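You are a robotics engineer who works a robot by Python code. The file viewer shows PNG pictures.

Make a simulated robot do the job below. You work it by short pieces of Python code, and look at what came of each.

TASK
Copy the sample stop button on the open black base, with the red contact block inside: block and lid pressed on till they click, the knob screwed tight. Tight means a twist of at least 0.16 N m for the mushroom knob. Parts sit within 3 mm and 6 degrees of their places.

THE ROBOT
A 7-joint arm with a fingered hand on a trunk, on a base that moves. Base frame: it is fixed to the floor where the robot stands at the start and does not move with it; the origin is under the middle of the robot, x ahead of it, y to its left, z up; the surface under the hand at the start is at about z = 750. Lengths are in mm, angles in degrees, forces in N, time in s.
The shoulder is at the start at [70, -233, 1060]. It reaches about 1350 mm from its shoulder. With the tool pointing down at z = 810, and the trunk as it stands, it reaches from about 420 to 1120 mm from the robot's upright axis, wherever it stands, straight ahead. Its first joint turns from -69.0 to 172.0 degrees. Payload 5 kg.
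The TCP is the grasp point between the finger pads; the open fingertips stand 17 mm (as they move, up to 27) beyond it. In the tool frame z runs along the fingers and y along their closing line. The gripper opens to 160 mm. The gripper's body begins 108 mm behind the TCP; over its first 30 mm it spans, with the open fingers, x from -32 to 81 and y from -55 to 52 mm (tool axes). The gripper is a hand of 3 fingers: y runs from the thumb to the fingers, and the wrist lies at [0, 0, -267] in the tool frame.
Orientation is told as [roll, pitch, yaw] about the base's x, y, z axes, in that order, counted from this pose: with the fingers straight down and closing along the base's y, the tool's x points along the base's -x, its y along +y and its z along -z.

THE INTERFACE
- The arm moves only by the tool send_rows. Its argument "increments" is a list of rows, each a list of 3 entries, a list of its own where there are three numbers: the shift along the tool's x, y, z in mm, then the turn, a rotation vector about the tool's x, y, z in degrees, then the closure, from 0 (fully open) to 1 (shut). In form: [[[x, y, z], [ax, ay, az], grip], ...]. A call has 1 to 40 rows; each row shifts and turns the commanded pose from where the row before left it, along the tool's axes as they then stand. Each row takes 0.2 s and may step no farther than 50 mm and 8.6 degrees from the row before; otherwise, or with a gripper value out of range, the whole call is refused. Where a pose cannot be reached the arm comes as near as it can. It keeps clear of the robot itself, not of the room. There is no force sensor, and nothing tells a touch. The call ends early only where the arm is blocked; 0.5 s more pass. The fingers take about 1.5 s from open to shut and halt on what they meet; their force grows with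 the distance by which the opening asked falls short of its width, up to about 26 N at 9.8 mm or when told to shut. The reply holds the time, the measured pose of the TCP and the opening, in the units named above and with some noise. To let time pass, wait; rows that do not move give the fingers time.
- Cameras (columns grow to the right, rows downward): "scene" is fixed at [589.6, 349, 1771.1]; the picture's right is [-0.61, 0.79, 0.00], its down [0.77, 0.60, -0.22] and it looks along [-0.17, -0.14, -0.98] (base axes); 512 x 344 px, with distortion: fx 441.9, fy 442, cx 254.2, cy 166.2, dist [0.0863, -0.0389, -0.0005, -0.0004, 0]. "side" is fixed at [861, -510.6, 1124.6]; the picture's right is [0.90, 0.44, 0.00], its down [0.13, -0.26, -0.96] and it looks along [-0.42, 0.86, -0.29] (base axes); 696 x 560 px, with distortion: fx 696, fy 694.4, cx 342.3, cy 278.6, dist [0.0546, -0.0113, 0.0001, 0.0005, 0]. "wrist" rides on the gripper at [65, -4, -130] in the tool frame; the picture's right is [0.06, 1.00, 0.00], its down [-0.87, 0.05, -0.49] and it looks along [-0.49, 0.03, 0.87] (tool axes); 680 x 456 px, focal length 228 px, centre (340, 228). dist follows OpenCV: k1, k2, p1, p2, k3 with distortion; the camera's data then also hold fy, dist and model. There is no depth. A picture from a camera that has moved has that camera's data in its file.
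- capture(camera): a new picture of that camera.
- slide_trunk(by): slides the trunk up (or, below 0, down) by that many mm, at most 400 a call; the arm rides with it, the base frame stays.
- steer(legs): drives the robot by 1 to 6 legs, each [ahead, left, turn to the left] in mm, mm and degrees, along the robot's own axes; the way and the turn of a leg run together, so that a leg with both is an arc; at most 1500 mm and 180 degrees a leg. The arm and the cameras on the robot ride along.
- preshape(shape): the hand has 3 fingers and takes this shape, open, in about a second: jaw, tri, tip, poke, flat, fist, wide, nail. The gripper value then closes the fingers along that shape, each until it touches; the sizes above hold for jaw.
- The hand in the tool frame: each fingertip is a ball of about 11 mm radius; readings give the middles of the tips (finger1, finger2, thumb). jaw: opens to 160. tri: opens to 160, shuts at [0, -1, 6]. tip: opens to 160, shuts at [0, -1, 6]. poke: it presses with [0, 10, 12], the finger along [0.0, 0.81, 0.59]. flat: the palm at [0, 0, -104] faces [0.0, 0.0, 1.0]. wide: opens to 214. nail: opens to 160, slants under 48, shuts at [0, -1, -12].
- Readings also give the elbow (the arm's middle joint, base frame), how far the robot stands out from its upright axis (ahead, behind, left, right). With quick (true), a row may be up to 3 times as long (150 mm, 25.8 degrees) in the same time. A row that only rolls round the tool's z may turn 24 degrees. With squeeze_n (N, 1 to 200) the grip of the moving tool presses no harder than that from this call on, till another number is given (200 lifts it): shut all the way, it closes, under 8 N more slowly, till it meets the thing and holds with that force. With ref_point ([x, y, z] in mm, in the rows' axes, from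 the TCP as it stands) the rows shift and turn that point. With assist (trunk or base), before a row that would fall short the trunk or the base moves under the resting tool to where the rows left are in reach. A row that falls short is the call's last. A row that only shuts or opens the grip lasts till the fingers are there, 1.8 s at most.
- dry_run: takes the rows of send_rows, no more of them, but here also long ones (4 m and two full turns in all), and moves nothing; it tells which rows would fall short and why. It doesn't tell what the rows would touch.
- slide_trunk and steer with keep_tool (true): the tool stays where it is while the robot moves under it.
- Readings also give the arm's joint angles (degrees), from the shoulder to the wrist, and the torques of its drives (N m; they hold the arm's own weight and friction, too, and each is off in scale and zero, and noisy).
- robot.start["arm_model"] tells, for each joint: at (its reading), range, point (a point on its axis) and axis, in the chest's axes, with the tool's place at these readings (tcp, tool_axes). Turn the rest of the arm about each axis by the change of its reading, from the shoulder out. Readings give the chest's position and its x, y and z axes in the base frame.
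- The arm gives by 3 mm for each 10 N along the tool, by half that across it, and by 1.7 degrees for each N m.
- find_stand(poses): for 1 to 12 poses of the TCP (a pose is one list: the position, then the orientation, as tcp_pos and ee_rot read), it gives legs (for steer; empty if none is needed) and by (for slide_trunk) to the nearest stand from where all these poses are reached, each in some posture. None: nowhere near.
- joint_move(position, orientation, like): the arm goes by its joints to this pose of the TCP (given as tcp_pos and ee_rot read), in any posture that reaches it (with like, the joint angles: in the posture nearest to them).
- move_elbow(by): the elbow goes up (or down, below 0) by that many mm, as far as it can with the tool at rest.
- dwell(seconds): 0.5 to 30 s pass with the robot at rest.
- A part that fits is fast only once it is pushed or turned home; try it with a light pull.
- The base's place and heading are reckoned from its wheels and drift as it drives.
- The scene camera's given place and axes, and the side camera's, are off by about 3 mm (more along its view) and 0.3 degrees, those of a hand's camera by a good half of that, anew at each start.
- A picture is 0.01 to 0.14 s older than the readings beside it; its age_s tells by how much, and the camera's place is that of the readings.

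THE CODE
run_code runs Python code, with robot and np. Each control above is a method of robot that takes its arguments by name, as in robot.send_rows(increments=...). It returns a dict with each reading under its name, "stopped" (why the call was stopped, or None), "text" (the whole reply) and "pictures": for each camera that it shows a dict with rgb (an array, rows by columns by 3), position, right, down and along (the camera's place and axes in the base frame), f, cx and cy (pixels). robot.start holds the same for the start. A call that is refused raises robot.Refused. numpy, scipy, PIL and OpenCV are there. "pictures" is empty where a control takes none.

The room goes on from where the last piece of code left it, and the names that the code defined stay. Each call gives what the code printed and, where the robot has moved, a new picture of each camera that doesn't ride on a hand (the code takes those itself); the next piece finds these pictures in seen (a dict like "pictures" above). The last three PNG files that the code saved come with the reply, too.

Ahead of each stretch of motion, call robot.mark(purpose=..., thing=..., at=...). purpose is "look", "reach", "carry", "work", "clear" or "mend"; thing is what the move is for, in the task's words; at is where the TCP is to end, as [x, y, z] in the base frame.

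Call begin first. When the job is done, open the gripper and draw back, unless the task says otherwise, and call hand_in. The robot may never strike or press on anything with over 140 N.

Request:
begin()

```text
The code runs in /workdir/runs/start0.
clock: 0.0
tcp_pos: [331.2, 348.4, 1002.9]
ee_rot: [0.0, -0.1, 0.0]
grip_width: 159.6
shape: jaw
fingertips: [[14.9, 90.3, 6.6], [-15.1, 90.3, 7.2], [-0.1, -92.2, 5.0]]
joint angles: [129.3, -14.1, -79.0, 107.4, -76.7, 35.7, 129.6]
joint torques: [45.13, 14.96, 16.13, -5.37, -0.68, -0.2, -0.48]
elbow: [479.3, -62.3, 1406.3]
trunk travel left (down, up): [-450.0, 490.0]
robot x, y, heading: [-0.3, 0.6, 0.0]
stands out: [586.0, 280.0, 451.0, 317.0]
chest position: [3.4, -0.3, 1059.1]
chest axes: [[1.0, 0.0, -0.0032], [0.0, 1.0, 0.0], [0.0032, 0.0, 1.0]]
at 0 s; pictures: scene, side
```

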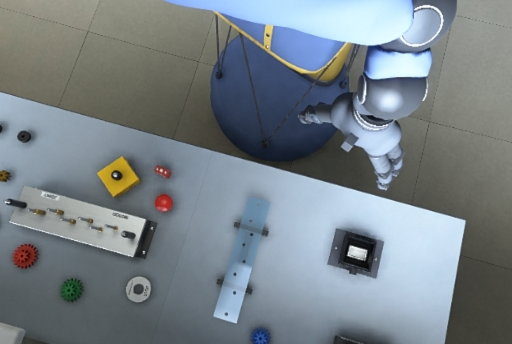

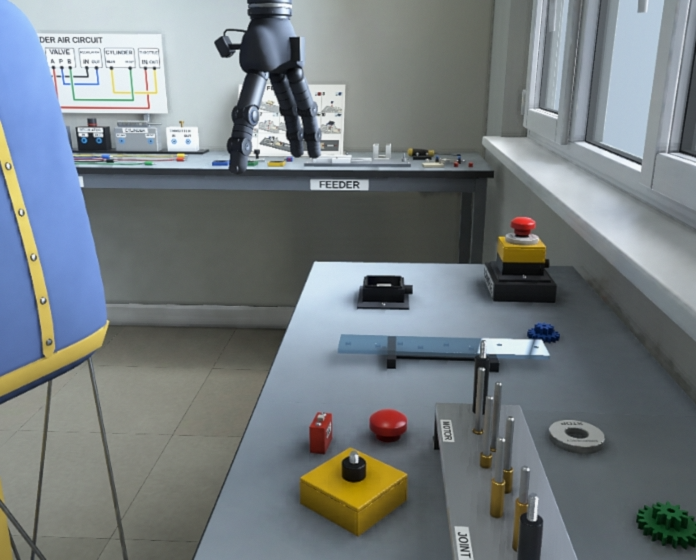

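```python
import numpy as np, cv2
from PIL import Image
S=robot.start
print(S.keys())
for k,v in S.items():
    if k not in('pictures','text'): print(k,v)
P=S['pictures']
for k,v in P.items():
    print(k,{a:(b if a!='rgb' else b.shape) for a,b in v.items()})
def crop(img,box,s,name):
    x0,y0,x1,y1=box
    c=cv2.resize(img[y0:y1,x0:x1],None,fx=s,fy=s,interpolation=cv2.INTER_CUBIC)
    Image.fromarray(c).save(name)
crop(P['side']['rgb'],(330,200,590,330),5,'a.png')
crop(P['side']['rgb'],(280,390,630,550),4,'b.png')
crop(P['scene']['rgb'],(0,110,512,344),3,'c.png')
```

```text
dict_keys(['stopped', 'text', 'clock', 'tcp_pos', 'ee_rot', 'grip_width', 'shape', 'fingertips', 'joint angles', 'joint torques', 'elbow', 'trunk travel left (down, up)', 'robot x, y, heading', 'stands out', 'chest position', 'chest axes', 'pictures', 'arm_model'])
stopped None
clock 0.0
tcp_pos [331.2, 348.4, 1002.9]
ee_rot [0.0, -0.1, 0.0]
grip_width 159.6
shape jaw
fingertips [[14.9, 90.3, 6.6], [-15.1, 90.3, 7.2], [-0.1, -92.2, 5.0]]
joint angles [129.3, -14.1, -79.0, 107.4, -76.7, 35.7, 129.6]
joint torques [45.13, 14.96, 16.13, -5.37, -0.68, -0.2, -0.48]
elbow [479.3, -62.3, 1406.3]
trunk travel left (down, up) [-450.0, 490.0]
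robot x, y, heading [-0.3, 0.6, 0.0]
stands out [586.0, 280.0, 451.0, 317.0]
chest position [3.4, -0.3, 1059.1]
chest axes [[1.0, 0.0, -0.0032], [0.0, 1.0, 0.0], [0.0032, 0.0, 1.0]]
arm_model {'at': [129.33, -14.07, -78.98, 107.43, -76.73, 35.72, 129.55], 'range': [[-66.0, 170.0], [-23.0, 147.0], [-147.0, 147.0], [2.0, 144.0], [-84.0, 84.0], [-115.0, 115.0], [-172.0, 172.0]], 'point': [[66.6, -145.3, 0.7], [66.6, -233.2, 0.7], [192.7, -192.3, 104.7], [475.3, -60.8, 347.2], [280.0, 313.1, 289.1], [322.8, 348.2, 212.9], [323.1, 348.2, 157.9]], 'axis': [[0.0, -1.0, 0.0], [0.6362, 0.0, -0.7715], [0.7484, 0.2432, 0.6171], [-0.5886, -0.1854, 0.7869], [0.6224, 0.5172, 0.5875], [-0.6372, 0.7707, -0.0034], [0.0056, 0.0002, -1.0]], 'slides': [False, False, False, False, False, False, False], 'tcp': [324.3, 348.3, -53.9], 'tool_axes': [[-1.0, -0.0005, -0.0056], [-0.0005, 1.0, 0.0002], [0.0056, 0.0002, -1.0]]}
scene {'position': array([ 589.6,  349. , 1771.1]), 'right': array([-0.6142,  0.7891,  0.    ]), 'down': array([ 0.7698,  0.5992, -0.2201]), 'along': array([-0.1737, -0.1352, -0.9755]), 'f': 441.9, 'cx': 254.2, 'cy': 166.2, 'fy': 442.0, 'dist': array([ 0.0863, -0.0389, -0.0005, -0.0004,  0.    ]), 'model': 'radial', 'age_s': 0.027, 'rgb': (344, 512, 3)}
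wrist {'position': array([ 265.3,  343.7, 1133.2]), 'right': array([-6.400e-02,  9.979e-01,  9.000e-04]), 'down': array([0.8692, 0.0552, 0.4914]), 'along': array([ 0.4904,  0.0323, -0.8709]), 'f': 228.2, 'cx': 340.0, 'cy': 228.0, 'age_s': 0.019, 'rgb': (456, 680, 3)}
side {'position': array([ 861. , -510.6, 1124.6]), 'right': array([0.8963, 0.4434, 0.    ]), 'down': array([ 0.13  , -0.2628, -0.9561]), 'along': array([-0.424 ,  0.8569, -0.2932]), 'f': 696.0, 'cx': 342.3, 'cy': 278.6, 'fy': 694.4, 'dist': array([ 0.0546, -0.0113,  0.0001,  0.0005,  0.    ]), 'model': 'radial', 'age_s': 0.014, 'rgb': (560, 696, 3)}
at 0 s; pictures: a.png, b.png, c.png
```

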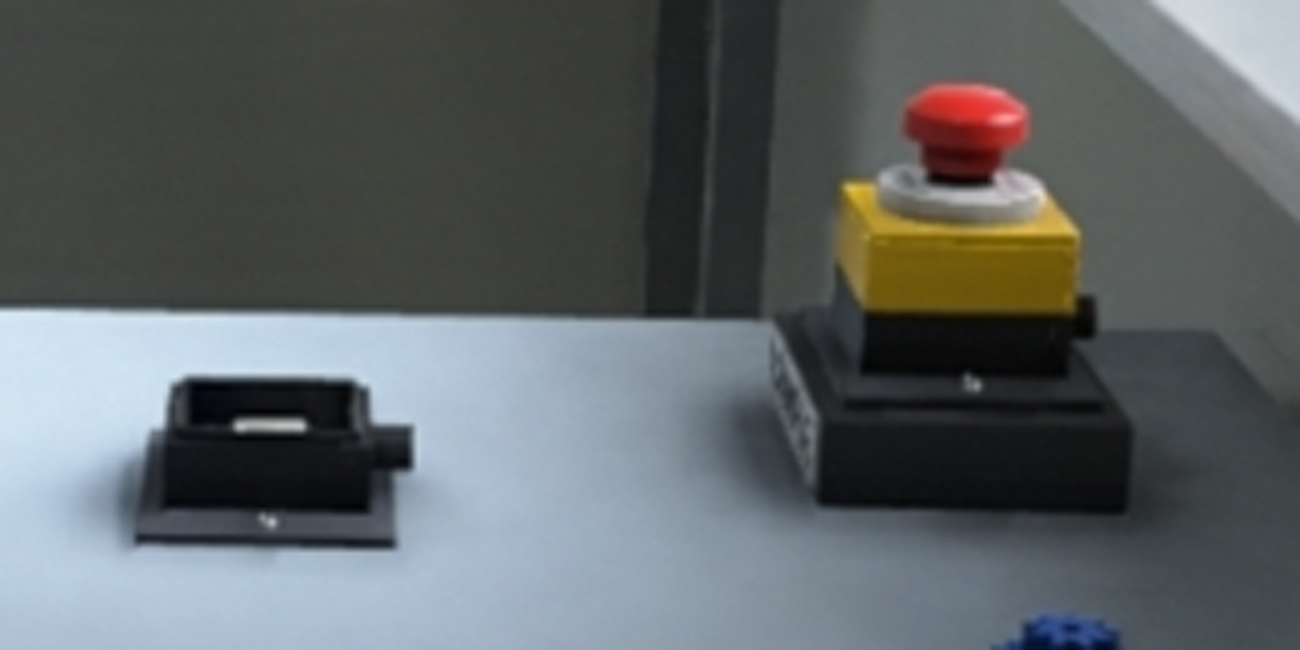

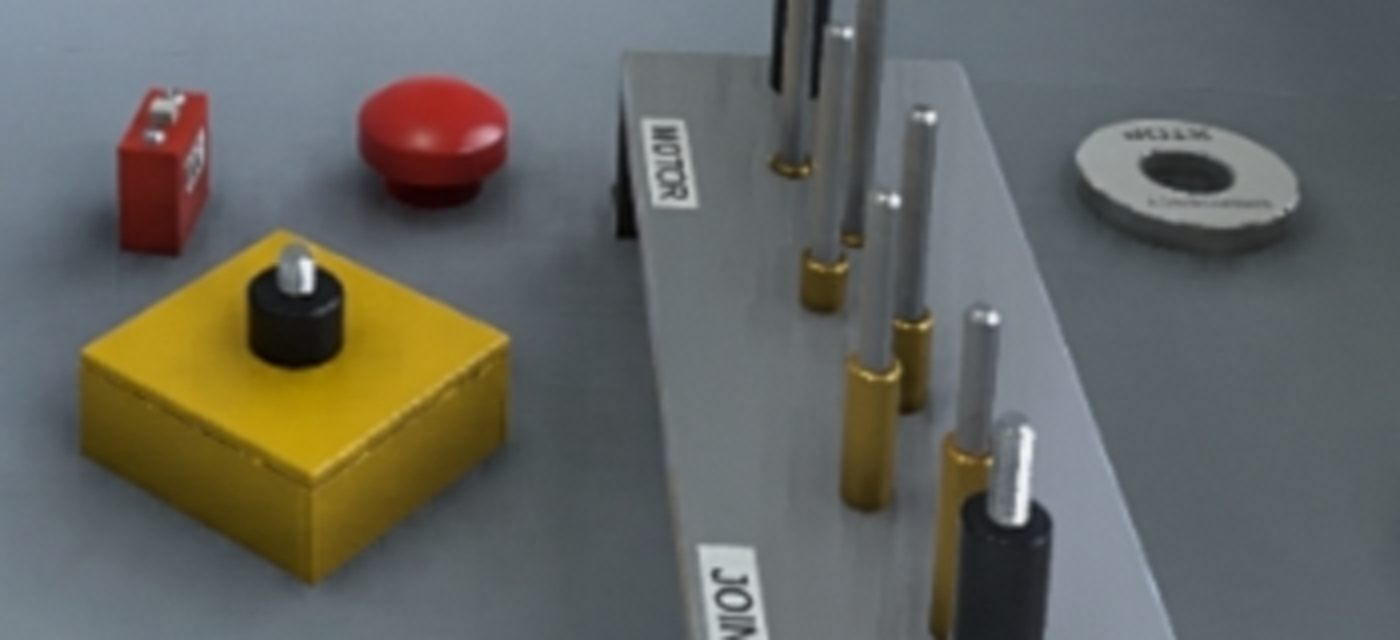

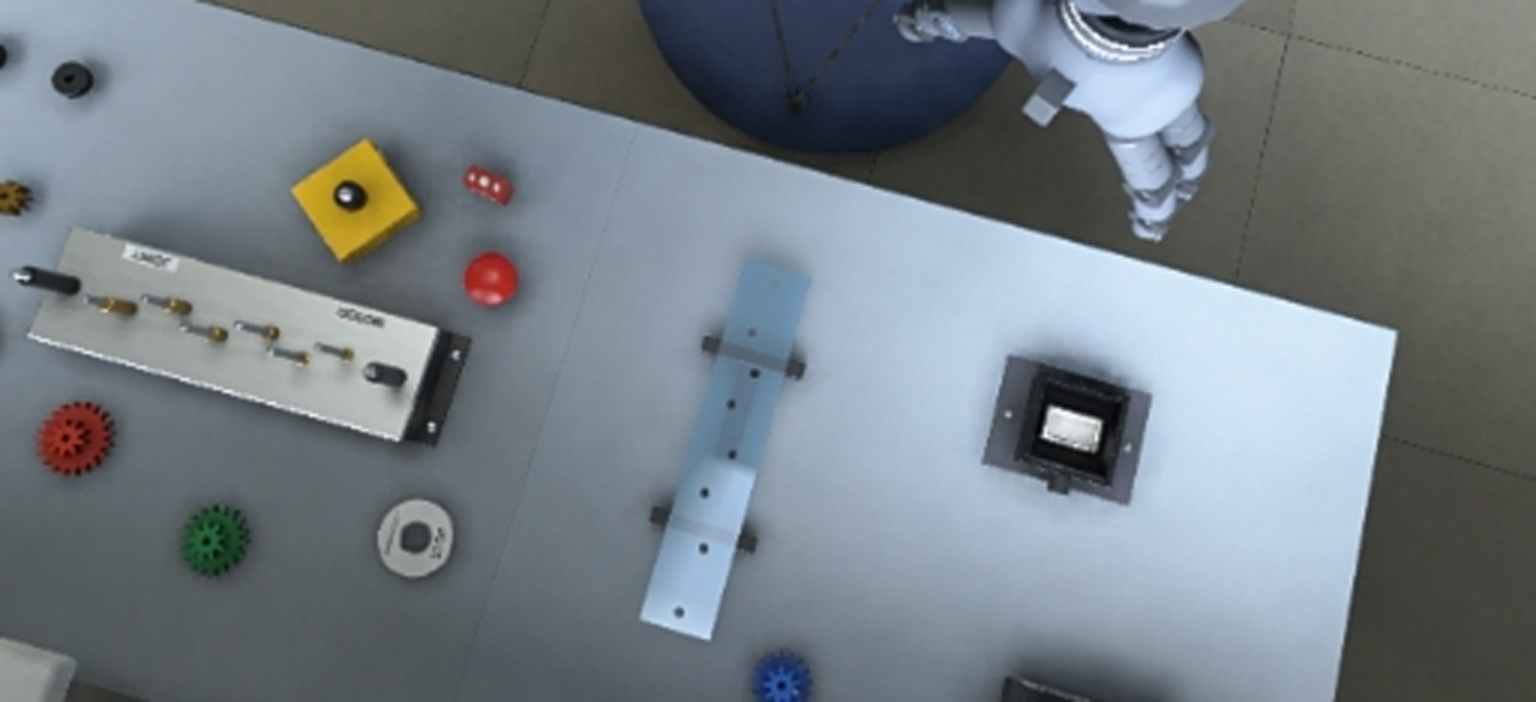

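```python
from scipy.spatial.transform import Rotation as Rot
def ray(c,u,v):
    fy=c.get('fy',c['f'])
    if 'dist' in c:
        K=np.array([[c['f'],0,c['cx']],[0,fy,c['cy']],[0,0,1.]])
        x,y=cv2.undistortPoints(np.array([[[u,v]]],float),K,np.array(c['dist']))[0,0]
    else: x,y=(u-c['cx'])/c['f'],(v-c['cy'])/fy
    d=x*np.array(c['right'])+y*np.array(c['down'])+np.array(c['along'])
    return np.array(c['position'],float),d/np.linalg.norm(d)
def onz(c,u,v,z):
    o,d=ray(c,u,v); return o+d*(z-o[2])/d[2]
def proj(c,p):
    p=np.atleast_2d(np.array(p,float))-c['position']
    X=np.stack([p@c['right'],p@c['down'],p@c['along']],1)
    x=X[:,0]/X[:,2];y=X[:,1]/X[:,2]
    if 'dist' in c:
        k1,k2,p1,p2,k3=c['dist'];r2=x*x+y*y;g=1+k1*r2+k2*r2**2+k3*r2**3
        x,y=x*g+2*p1*x*y+p2*(r2+2*x*x),y*g+p1*(r2+2*y*y)+2*p2*x*y
    return np.stack([c['f']*x+c['cx'],c.get('fy',c['f'])*y+c['cy']],1)
def tri(*obs):
    A=np.zeros((3,3));b=np.zeros(3);R=[]
    for c,u,v in obs:
        o,d=ray(c,u,v);M=np.eye(3)-np.outer(d,d);A+=M;b+=M@o;R.append((o,M))
    p=np.linalg.solve(A,b)
    return p,[round(float(np.linalg.norm(M@(p-o))),1) for o,M in R]
np.set_printoptions(precision=1,suppress=True)
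def avg(cam,n=8):
    L=[robot.capture(camera=cam) for i in range(n)]
    L=[l['pictures'][cam] for l in L]
    c=dict(L[-1]); c['rgb']=np.mean([l['rgb'].astype(float) for l in L],0).round().astype(np.uint8)
    for k in('position','right','down','along'): c[k]=np.mean([l[k] for l in L],0)
    return c
sc=avg('scene');sd=avg('side');w0=avg('wrist')
def crop(img,box,s,name,gam=1.0,grid=None):
    x0,y0,x1,y1=box
    a=img[y0:y1,x0:x1].astype(float)/255
    c=cv2.resize(((a**gam)*255).astype(np.uint8),None,fx=s,fy=s,interpolation=cv2.INTER_CUBIC)
    if grid:
        for x in range((x0//grid+1)*grid,x1,grid):
            X=int((x-x0+.5)*s);cv2.line(c,(X,0),(X,8),(255,255,0),1);cv2.putText(c,str(x),(X-12,20),0,.4,(255,255,0),1)
        for y in range((y0//grid+1)*grid,y1,grid):
            Y=int((y-y0+.5)*s);cv2.line(c,(0,Y),(8,Y),(255,255,0),1);cv2.putText(c,str(y),(10,Y+4),0,.4,(255,255,0),1)
    if name: Image.fromarray(c).save(name)
    return c
crop(w0['rgb'],(0,0,680,456),2,'a.png')
crop(sc['rgb'],(320,215,395,290),12,'b.png',0.55,10)
crop(sc['rgb'],(90,145,190,225),12,'c.png',0.8,10)
print(robot.capture(camera='side')['text'])
```

```text
taken
at 0 s; pictures: a.png, b.png, c.png
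```

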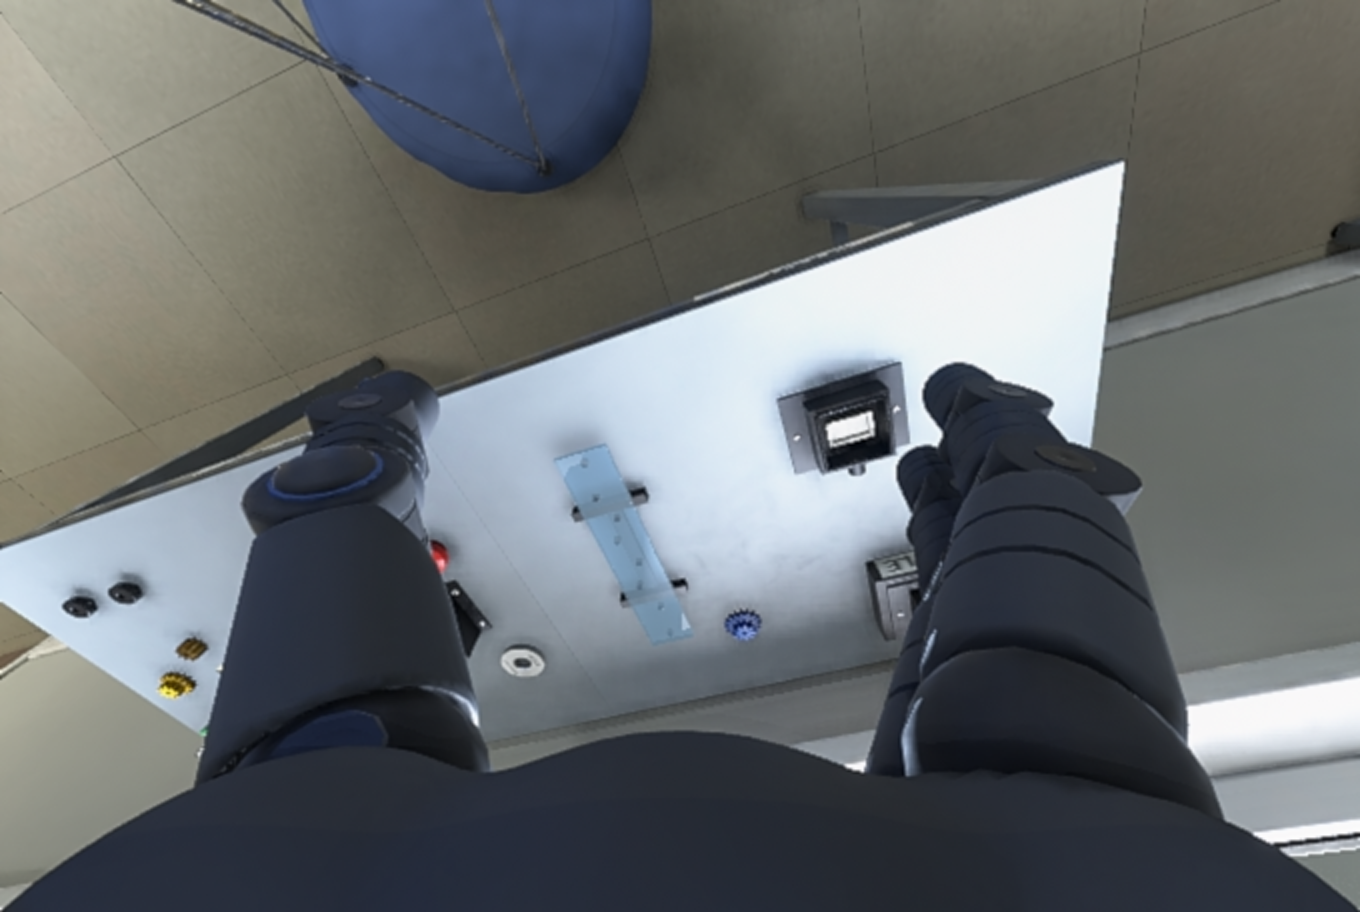

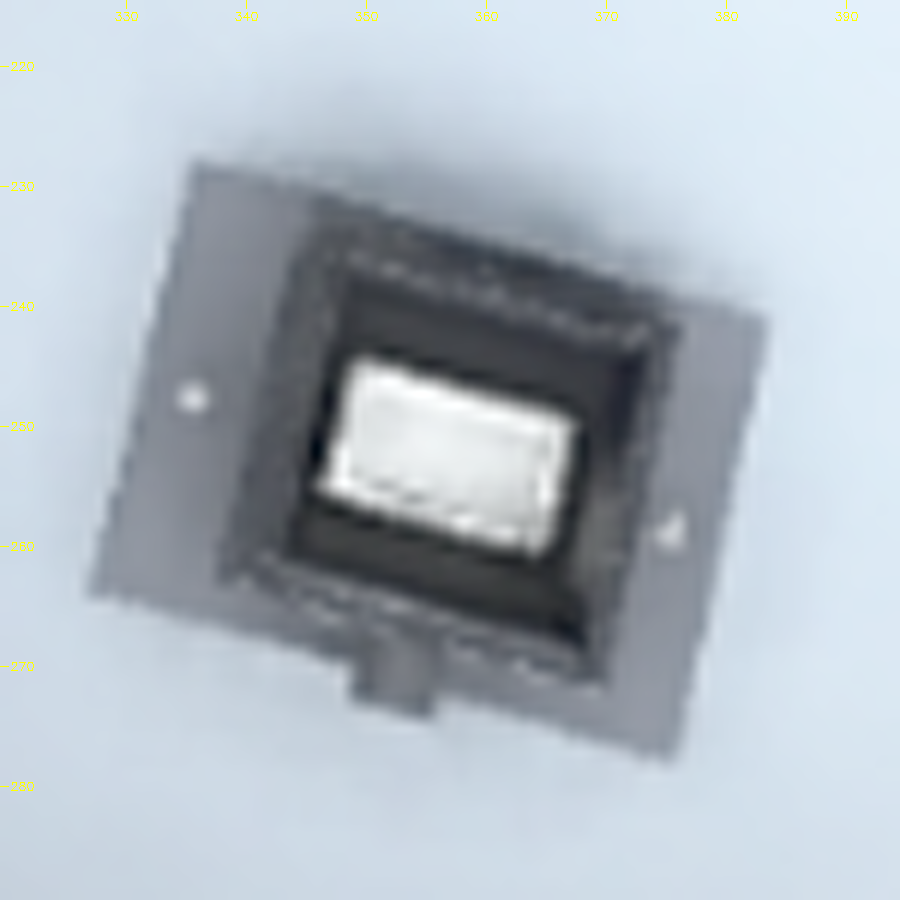

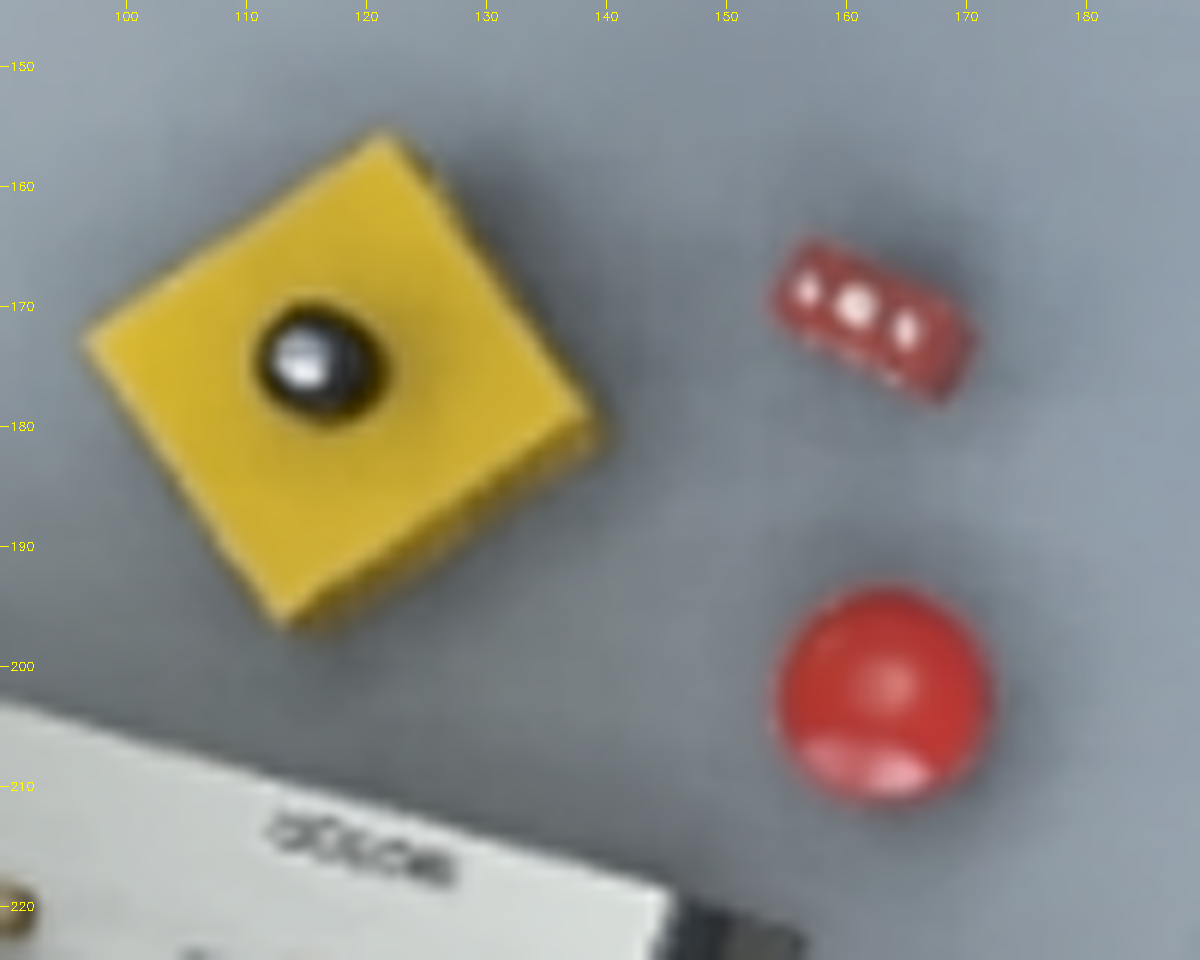

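```python
crop(sd['rgb'],(345,260,425,320),14,'a.png',0.5,10)
crop(sd['rgb'],(475,205,570,310),10,'b.png',0.65,10)
crop(sd['rgb'],(290,400,420,545),8,'c.png',0.8,10)
```

```text
at 0 s; pictures: a.png, b.png, c.png
```

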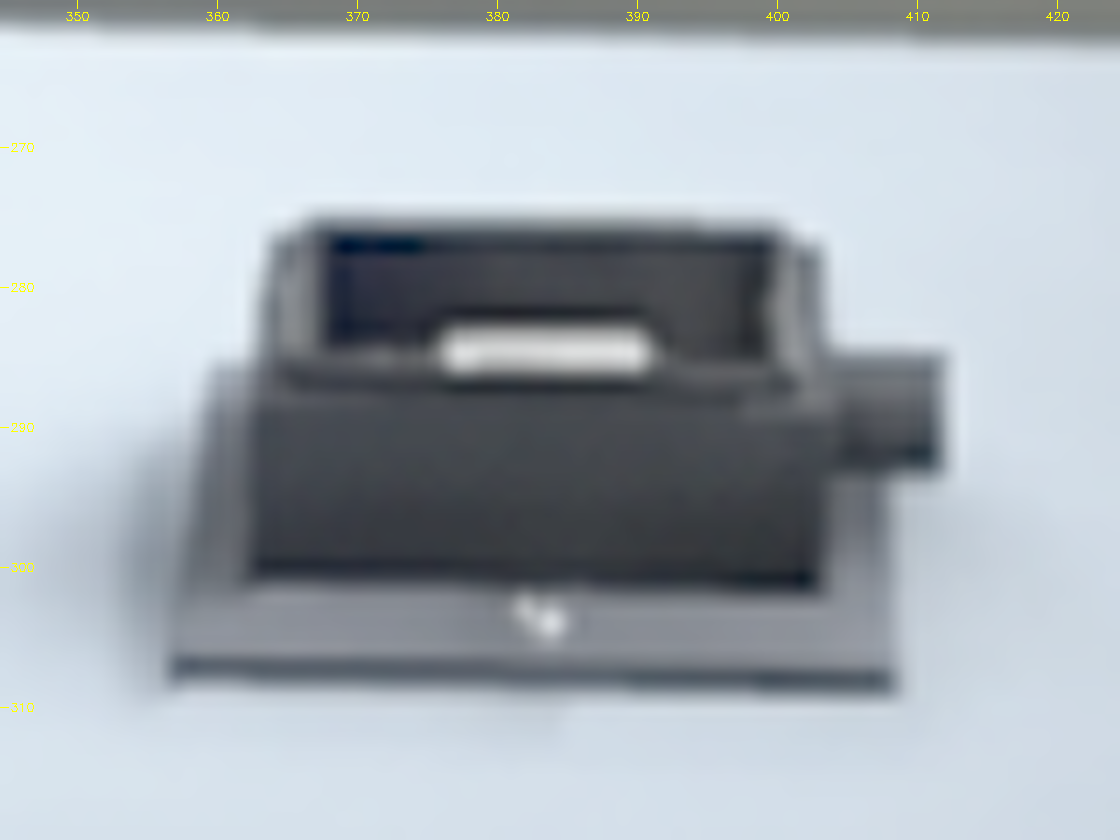

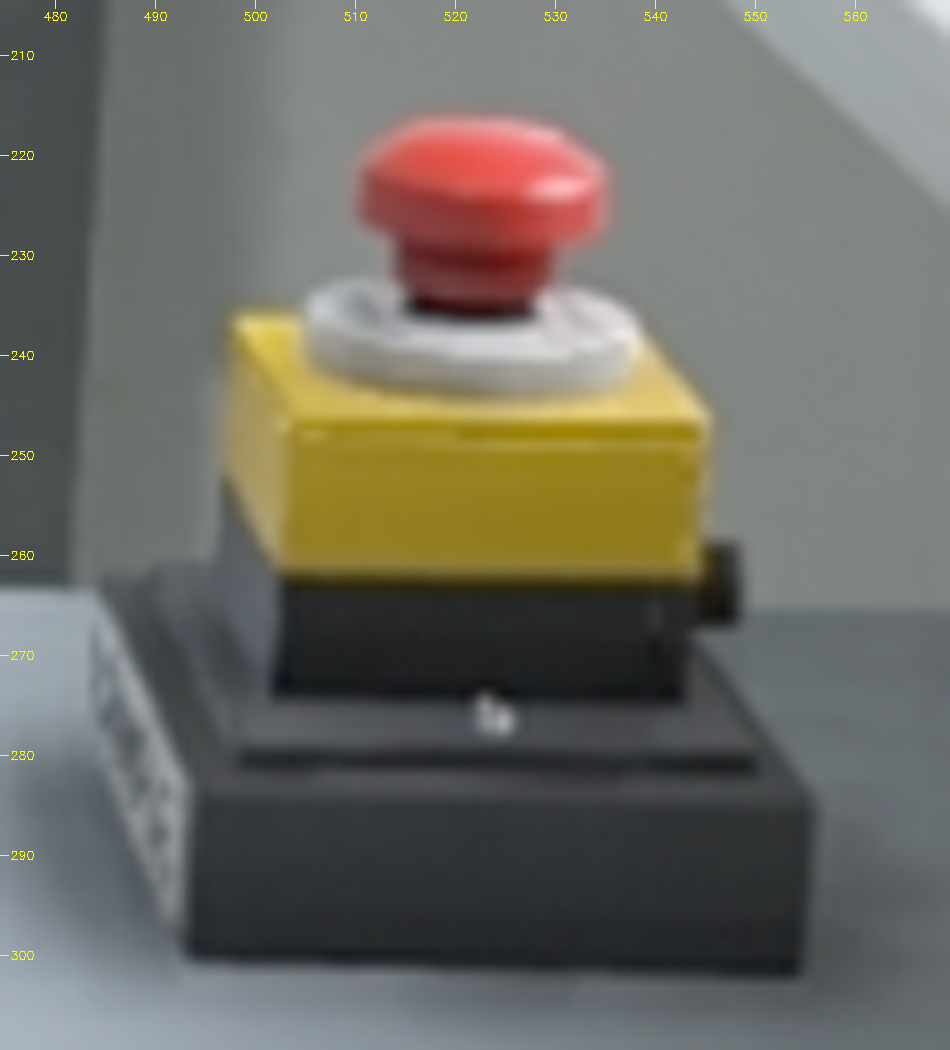

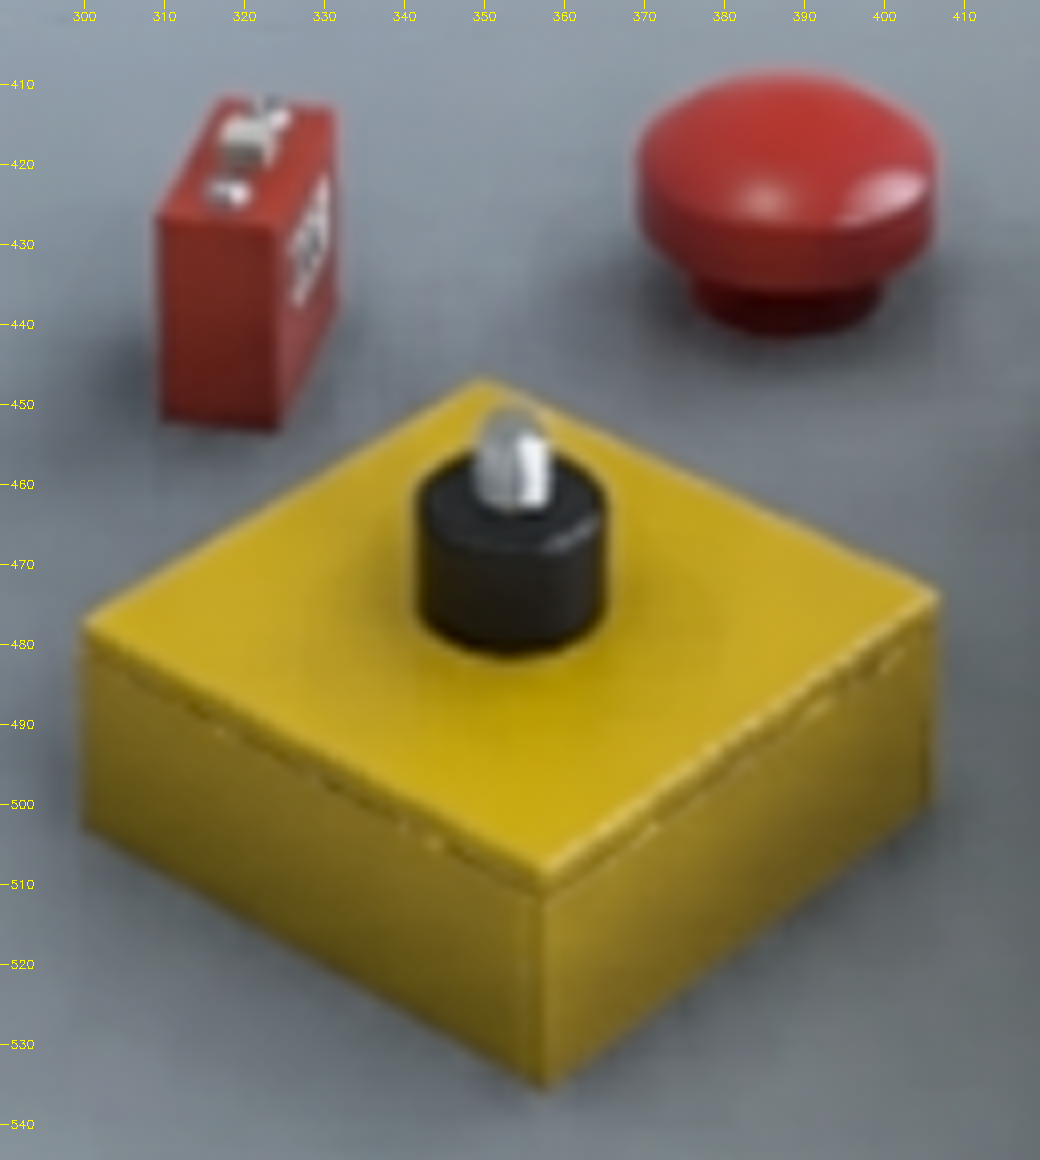

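```python
def px(box,s): return lambda X,Y:(box[0]+X/s-.5,box[1]+Y/s-.5)
A=px((90,145),12); B=px((290,400),8); C=px((320,215),12); D=px((345,260),14); E=px((475,205),10)
def T(n,a,b):
    p,e=tri((sc,*a),(sd,*b)); print(n,p,e); return p
l1=T('lid a',A(385,130),B(82,622)); l2=T('lid b',A(592,412),B(483,377)); l3=T('lid c',A(280,630),B(940,595)); l4=T('lid d',A(80,342),B(545,872))
print([np.linalg.norm(a-b) for a,b in((l1,l2),(l2,l3),(l3,l4),(l4,l1))],(l1+l2+l3+l4)/4)
T('stud',A(300,358),B(513,418))
T('blk btn',A(855,305),B(246,130))
T('blk s1',A(808,290),B(228,190))
T('blk s2',A(906,329),B(273,113))
T('knob',A(885,697),B(787,165))
T('base screw near',C(192,398),D(543,617))
T('plate near left',C(195,160),D(168,660))
T('plate near right',C(88,595),D(897,675))
T('plate far left',C(768,315),D(213,368))
for n,X,Y in(('lidbot',545,1092),('lidbot',80,828),('lidbot',935,803),('blkbot',160,422),('blkbot',280,432)):
    print(n,onz(sd,*B(X,Y),750))
crop(sc['rgb'],(115,265,165,315),14,'a.png',1,10)
crop(sd['rgb'],(540,410,615,460),14,'b.png',1,10)
```

```text
lid a [583.5 -44.2 774.8] [4.2, 4.2]
lid b [600.9  22.7 774.2] [3.9, 3.9]
lid c [667.4   3.9 774. ] [3.2, 3.2]
lid d [649.3 -62.2 774.5] [3.5, 3.5]
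[np.float64(69.10734390531691), np.float64(69.05981808966311), np.float64(68.54132583670572), np.float64(68.13921909534284)] [625.3 -20.  774.4]
stud [625.3 -19.  797.5] [3.2, 3.2]
blk btn [554.4  50.7 782.6] [3.4, 3.4]
blk s1 [557.3  40.8 779.6] [3.2, 3.2]
blk s2 [552.4  60.7 779.8] [3.9, 3.9]
knob [608.5  99.8 766.6] [3.6, 3.6]
base screw near [447.3 468.8 757.2] [2.5, 2.5]
plate near left [410.8 444.1 754.2] [3.0, 3.0]
plate near right [488.4 474.7 754.7] [2.7, 2.7]
plate far left [368.9 544.9 754.9] [3.5, 3.5]
lidbot [653.9 -63.5 750. ]
lidbot [588.3 -45.6 750. ]
lidbot [671.9   1.1 750. ]
blkbot [555.3  32.5 750. ]
blkbot [570.   37.1 750. ]
at 0 s; pictures: a.png, b.png
```

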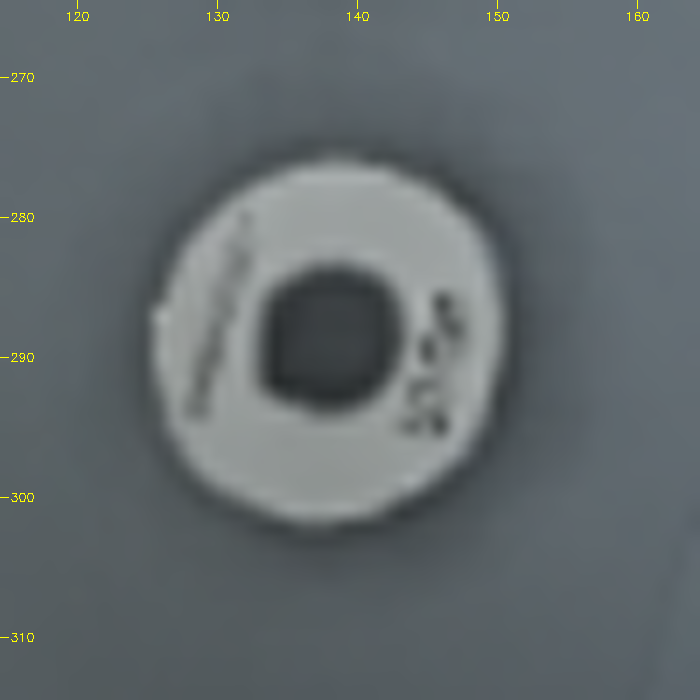

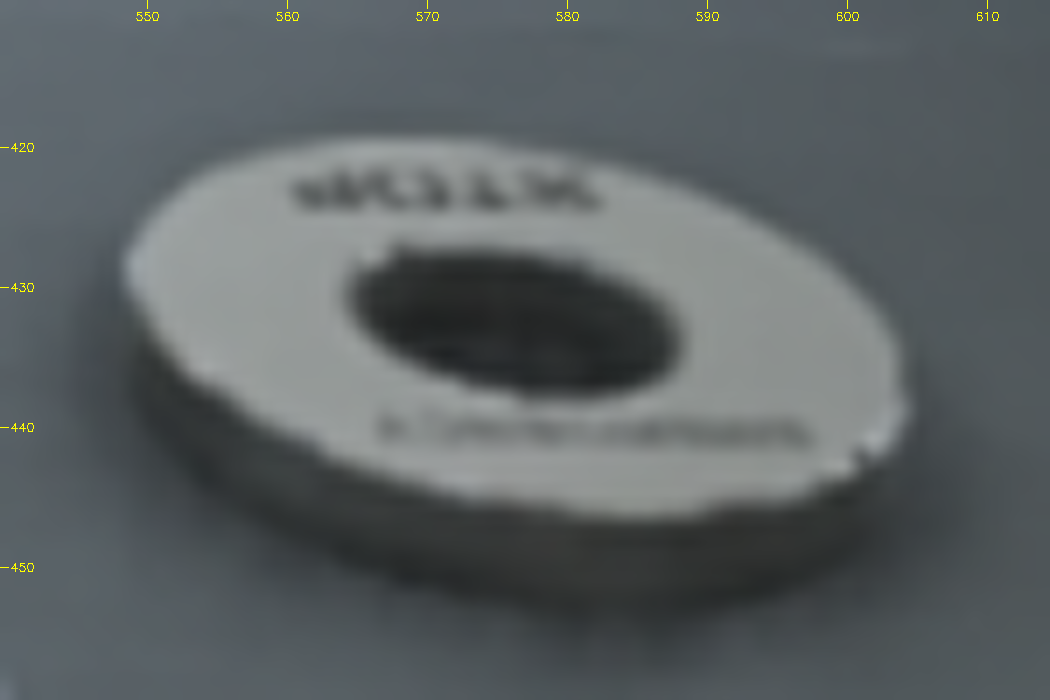

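```python
crop(w0['rgb'],(380,172,465,245),13,'a.png',0.6,10)
crop(w0['rgb'],(420,260,480,330),12,'b.png',0.7,10)
crop(sd['rgb'],(235,75,355,165),8,'c.png',1,10)
```

```text
at 0 s; pictures: a.png, b.png, c.png
```

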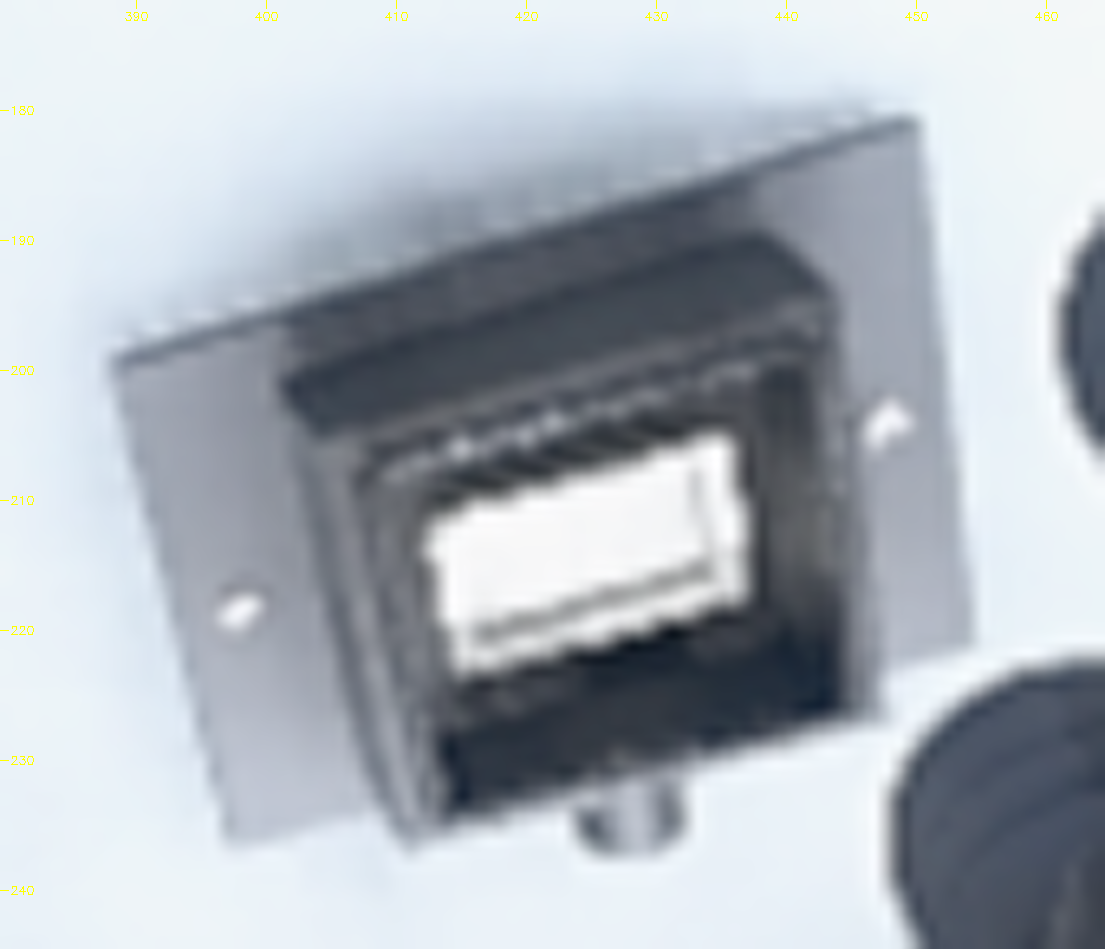

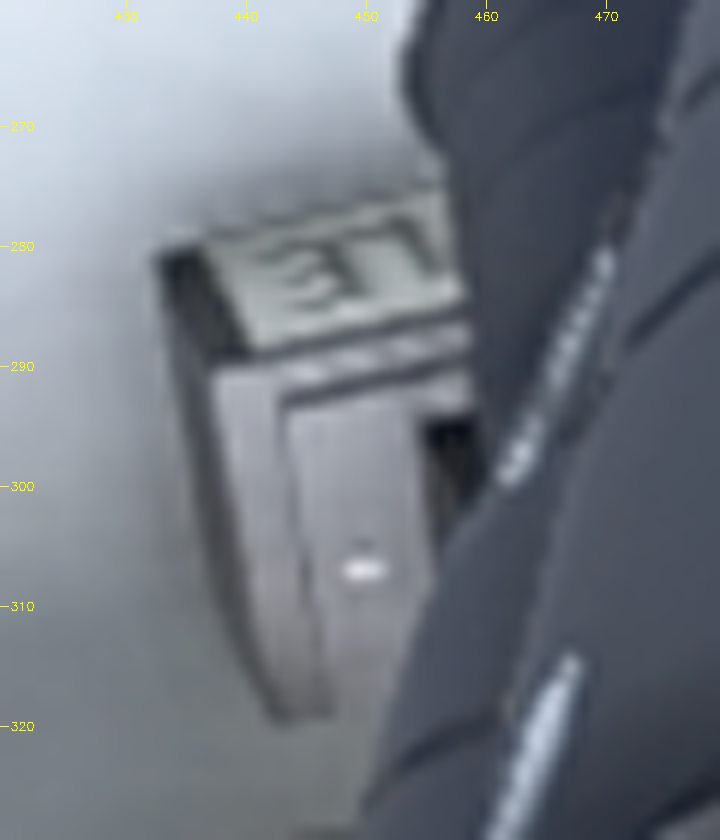

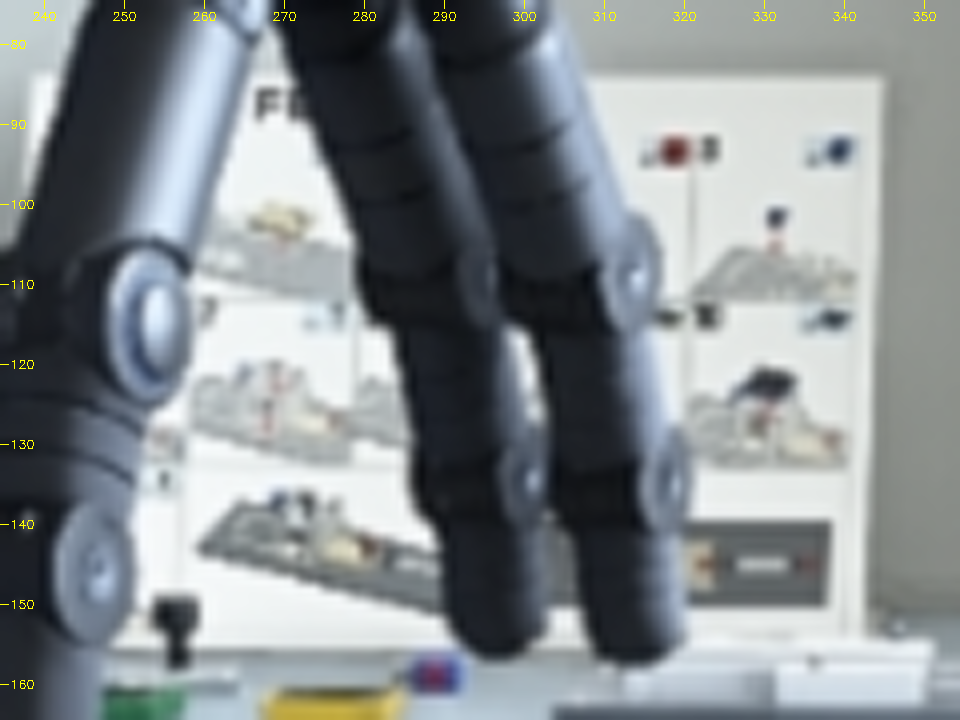

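```python
def height(c,top,bot,z0=750):
    b=onz(c,*bot,z0);o,d=ray(c,*top)
    t=np.dot(b[:2]-o[:2],d[:2])/np.dot(d[:2],d[:2]);return (o+t*d)[2]
hb=height(sd,B(280,225),B(280,432));print('block top',hb)
q=[onz(sd,*B(*p),hb) for p in((158,220),(280,225),(338,110),(218,100))];print(q,[np.linalg.norm(q[i]-q[i-1]) for i in range(4)])
print('lid top',height(sd,B(545,872),B(545,1092)))
W=px((380,172),13)
for n,w,c_,d_ in(('nl',W(110,355),C(195,160),D(168,660)),('fl',W(918,122),C(768,315),D(213,368)),('nr',W(228,848),C(88,595),D(897,675)),('scr',W(240,612),C(192,398),D(543,617))):
    print(n,tri((w0,*w),(sc,*c_),(sd,*d_)),onz(w0,*w,754),onz(sc,*c_,754),onz(sd,*d_,754))
print('fr',onz(w0,*W(975,645),754),onz(sc,*C(680,762),754))
print('shoulder',height(sd,D(250,398),D(248,585),753.5),'lip',height(sd,D(283,358),D(248,585),753.5))
for n,w,c_ in(('c1',W(422,520),C(355,352)),('c2',W(735,432),C(583,412)),('c3',W(753,600),C(545,557)),('c4',W(455,680),C(316,487))):
    print(n,tri((w0,*w),(sc,*c_)),onz(w0,*w,765),onz(sc,*c_,765))
print(onz(sd,*D(437,325),765),onz(sd,*D(655,325),765))

R0=np.diag([-1.,1,-1])
def Rof(rpy): return Rot.from_euler('xyz',rpy,degrees=True).as_matrix()@R0
def rpyof(R): return Rot.from_matrix(R@R0.T).as_euler('xyz',degrees=True)
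cmd={'p':np.array([331.2,348.4,1002.9]),'rpy':np.array([0,0,0.]),'g':0.0}
def mkrows(poses,start=None):
    s=start or cmd
    p=s['p'].copy();R=Rof(s['rpy']);rows=[]
    for q,rpy,g in poses:
        R2=Rof(rpy)
        rows.append([(R.T@(np.array(q)-p)).round(3).tolist(),Rot.from_matrix(R.T@R2).as_rotvec(degrees=True).round(4).tolist(),float(g)])
        p=np.array(q,float);R=R2
    return rows
def show(r):
    print('t',r['clock'],'stop',r['stopped'],'tcp',r['tcp_pos'],r['ee_rot'],'w',r['grip_width'],'| cmd',cmd['p'],cmd['rpy'])
    print(' tips',r['fingertips'],'\n q',r['joint angles'],'\n tq',r['joint torques'],'chest',r['chest position'],'elbow',r['elbow'])
def run(poses,**kw):
    global last
    rows=mkrows(poses)
    r=robot.send_rows(increments=rows,**kw)
    cmd['p']=np.array(poses[-1][0],float);cmd['rpy']=np.array(poses[-1][1],float);cmd['g']=poses[-1][2]
    last=r;show(r);return r
def ease(n,ramp=0.3):
    t=(np.arange(n)+.5)/n
    v=np.minimum(1,np.minimum(t,1-t)/ramp);v=np.sin(v*np.pi/2);return np.cumsum(v)/v.sum()
def line(p,rpy=None,g=None,n=6):
    p0,r0,g0=cmd['p'],cmd['rpy'],cmd['g']
    rpy=r0 if rpy is None else np.array(rpy,float); g=g0 if g is None else g
    return [(p0+(np.array(p)-p0)*s,r0+(rpy-r0)*s,g0+(g-g0)*s) for s in ease(n)]
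def bez(ctrl,rpy=None,g=None,n=16,rwin=(0,1),gwin=(0,1)):
    from math import comb
    P=np.array([cmd['p']]+[np.array(c,float) for c in ctrl]);k=len(P)-1
    t=np.linspace(0,1,400)
    X=sum(comb(k,i)*(t**i*(1-t)**(k-i))[:,None]*P[i] for i in range(k+1))
    L=np.r_[0,np.cumsum(np.linalg.norm(np.diff(X,axis=0),axis=1))];L/=L[-1]
    r0,g0=cmd['rpy'],cmd['g'];rpy=r0 if rpy is None else np.array(rpy,float); g=g0 if g is None else g
    w=lambda s,a:np.clip((s-a[0])/(a[1]-a[0]),0,1)
    return [(np.array([np.interp(s,L,X[:,j]) for j in range(3)]),r0+(rpy-r0)*w(s,rwin),g0+(g-g0)*w(s,gwin)) for s in ease(n)]
def chk(poses,dry=True):
    rows=mkrows(poses)
    print(len(rows),'rows max',max(np.linalg.norm(r[0]) for r in rows),max(np.linalg.norm(r[1]) for r in rows))
    if dry: print(robot.dry_run(increments=rows)['text'])
ps=bez([(420,230,990),(556,50,930),(556,50,845)],(0,0,104),0.7,n=18)
chk(ps)
```

```text
block top 779.0478146737894
[array([555.9,  31.6, 779. ]), array([570.1,  37.2, 779. ]), array([563.,  67., 779.]), array([547.8,  62.5, 779. ])] [np.float64(31.938123615394353), np.float64(15.278027418125728), np.float64(30.599107963790164), np.float64(15.872171576293342)]
lid top 776.2484434592754
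nl (array([412.2, 441.3, 755.6]), [2.8, 4.2, 2.9]) [413.9 439.1 754. ] [408.  443.1 754. ] [413.7 444.7 754. ]
fl (array([371.4, 541.3, 756.6]), [3.7, 5.6, 2.9]) [374.6 539.7 754. ] [365.4 543.8 754. ] [371.6 547.4 754. ]
nr (array([489.4, 472. , 755.8]), [2.6, 3.8, 2.7]) [491.3 470.  754. ] [485.7 473.9 754. ] [490.4 477.  754. ]
scr (array([448.6, 465.7, 758.6]), [3.0, 4.0, 2.5]) [451.8 464.4 754. ] [444.5 468.3 754. ] [446.3 477.7 754. ]
fr [450.4 571.3 754. ] [442.8 576.3 754. ]
shoulder 776.6064859260316 lip 781.5546432265517
c1 (array([424. , 481.1, 778.3]), [3.1, 3.1]) [430.8 483.1 765. ] [420.5 485.8 765. ]
c2 (array([408.1, 519.1, 779.3]), [3.8, 3.8]) [415.2 522.3 765. ] [403.5 525.  765. ]
c3 (array([433.1, 528.9, 777.2]), [3.5, 3.5]) [440.  531.7 765. ] [429.5 534.3 765. ]
c4 (array([447.9, 490.2, 777.9]), [2.3, 2.3]) [455.1 493.2 765. ] [445.1 494.2 765. ]
[403.5 544.2 765. ] [427.6 556.1 765. ]
18 rows max 30.21691951539733 7.3765
every row is in reach
fingertips at the last pose, as now bent (base frame): [[471.0, 14.0, 839.0], [464.0, 43.0, 839.0], [644.0, 72.0, 841.0]]
at 0 s; pictures: scene, side
```

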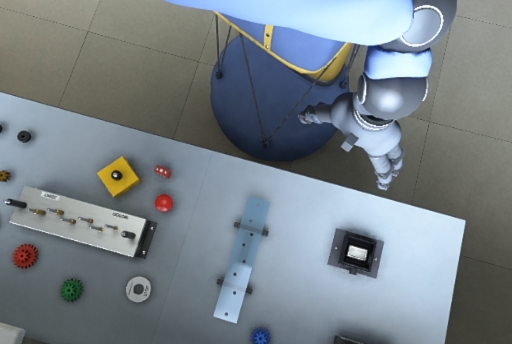

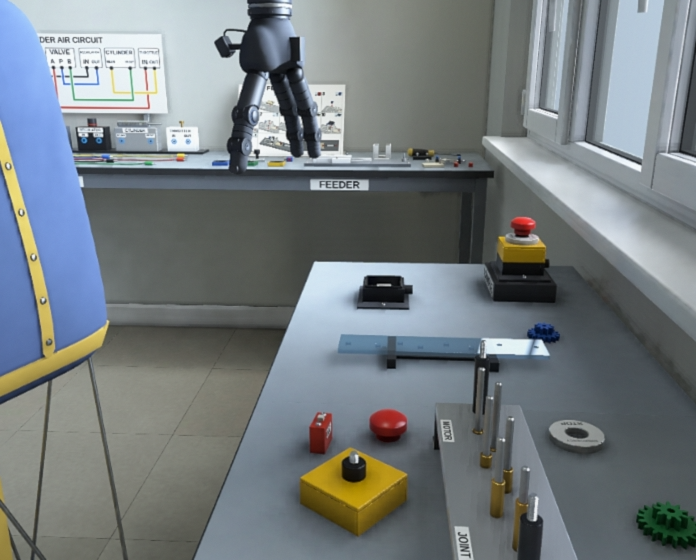

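```python
robot.mark(purpose='reach',thing='red contact block',at=[557,50,828])
ps=bez([(420,230,990),(557,50,930),(557,50,828)],(0,0,104),0.72,n=18)
chk(ps,False);r=run(ps)
w1=avg('wrist');sd1=avg('side');sc1=avg('scene')
print(w1['position'],w1['right'],w1['along'])
crop(w1['rgb'],(0,0,680,456),2,'a.png')
crop(w1['rgb'],(280,160,400,280),8,'b.png',0.8,10)
crop(sd1['rgb'],(250,330,420,470),6,'c.png',0.8,10)
```

```text
18 rows max 31.0720368659668 7.3765
t 4.7 stop None tcp [556.3, 50.4, 829.7] [0.1, 0.2, 104.1] w 45.4 | cmd [557.  50. 828.] [  0.   0. 104.]
 tips [[14.7, 32.0, 6.2], [-15.0, 31.5, 6.1], [-0.5, -33.9, 4.7]] 
 q [126.0, 14.4, -113.2, 124.2, -59.8, 21.4, 4.3] 
 tq [61.42, 1.21, 14.67, -2.6, -0.9, -0.23, -0.42] chest [4.2, -2.5, 1060.0] elbow [523.8, -338.4, 1373.8]
[575.8 -10.3 959.3] [-1.  -0.3  0. ] [-0.1  0.5 -0.9]
at 5 s; pictures: scene, side, a.png, b.png, c.png
```

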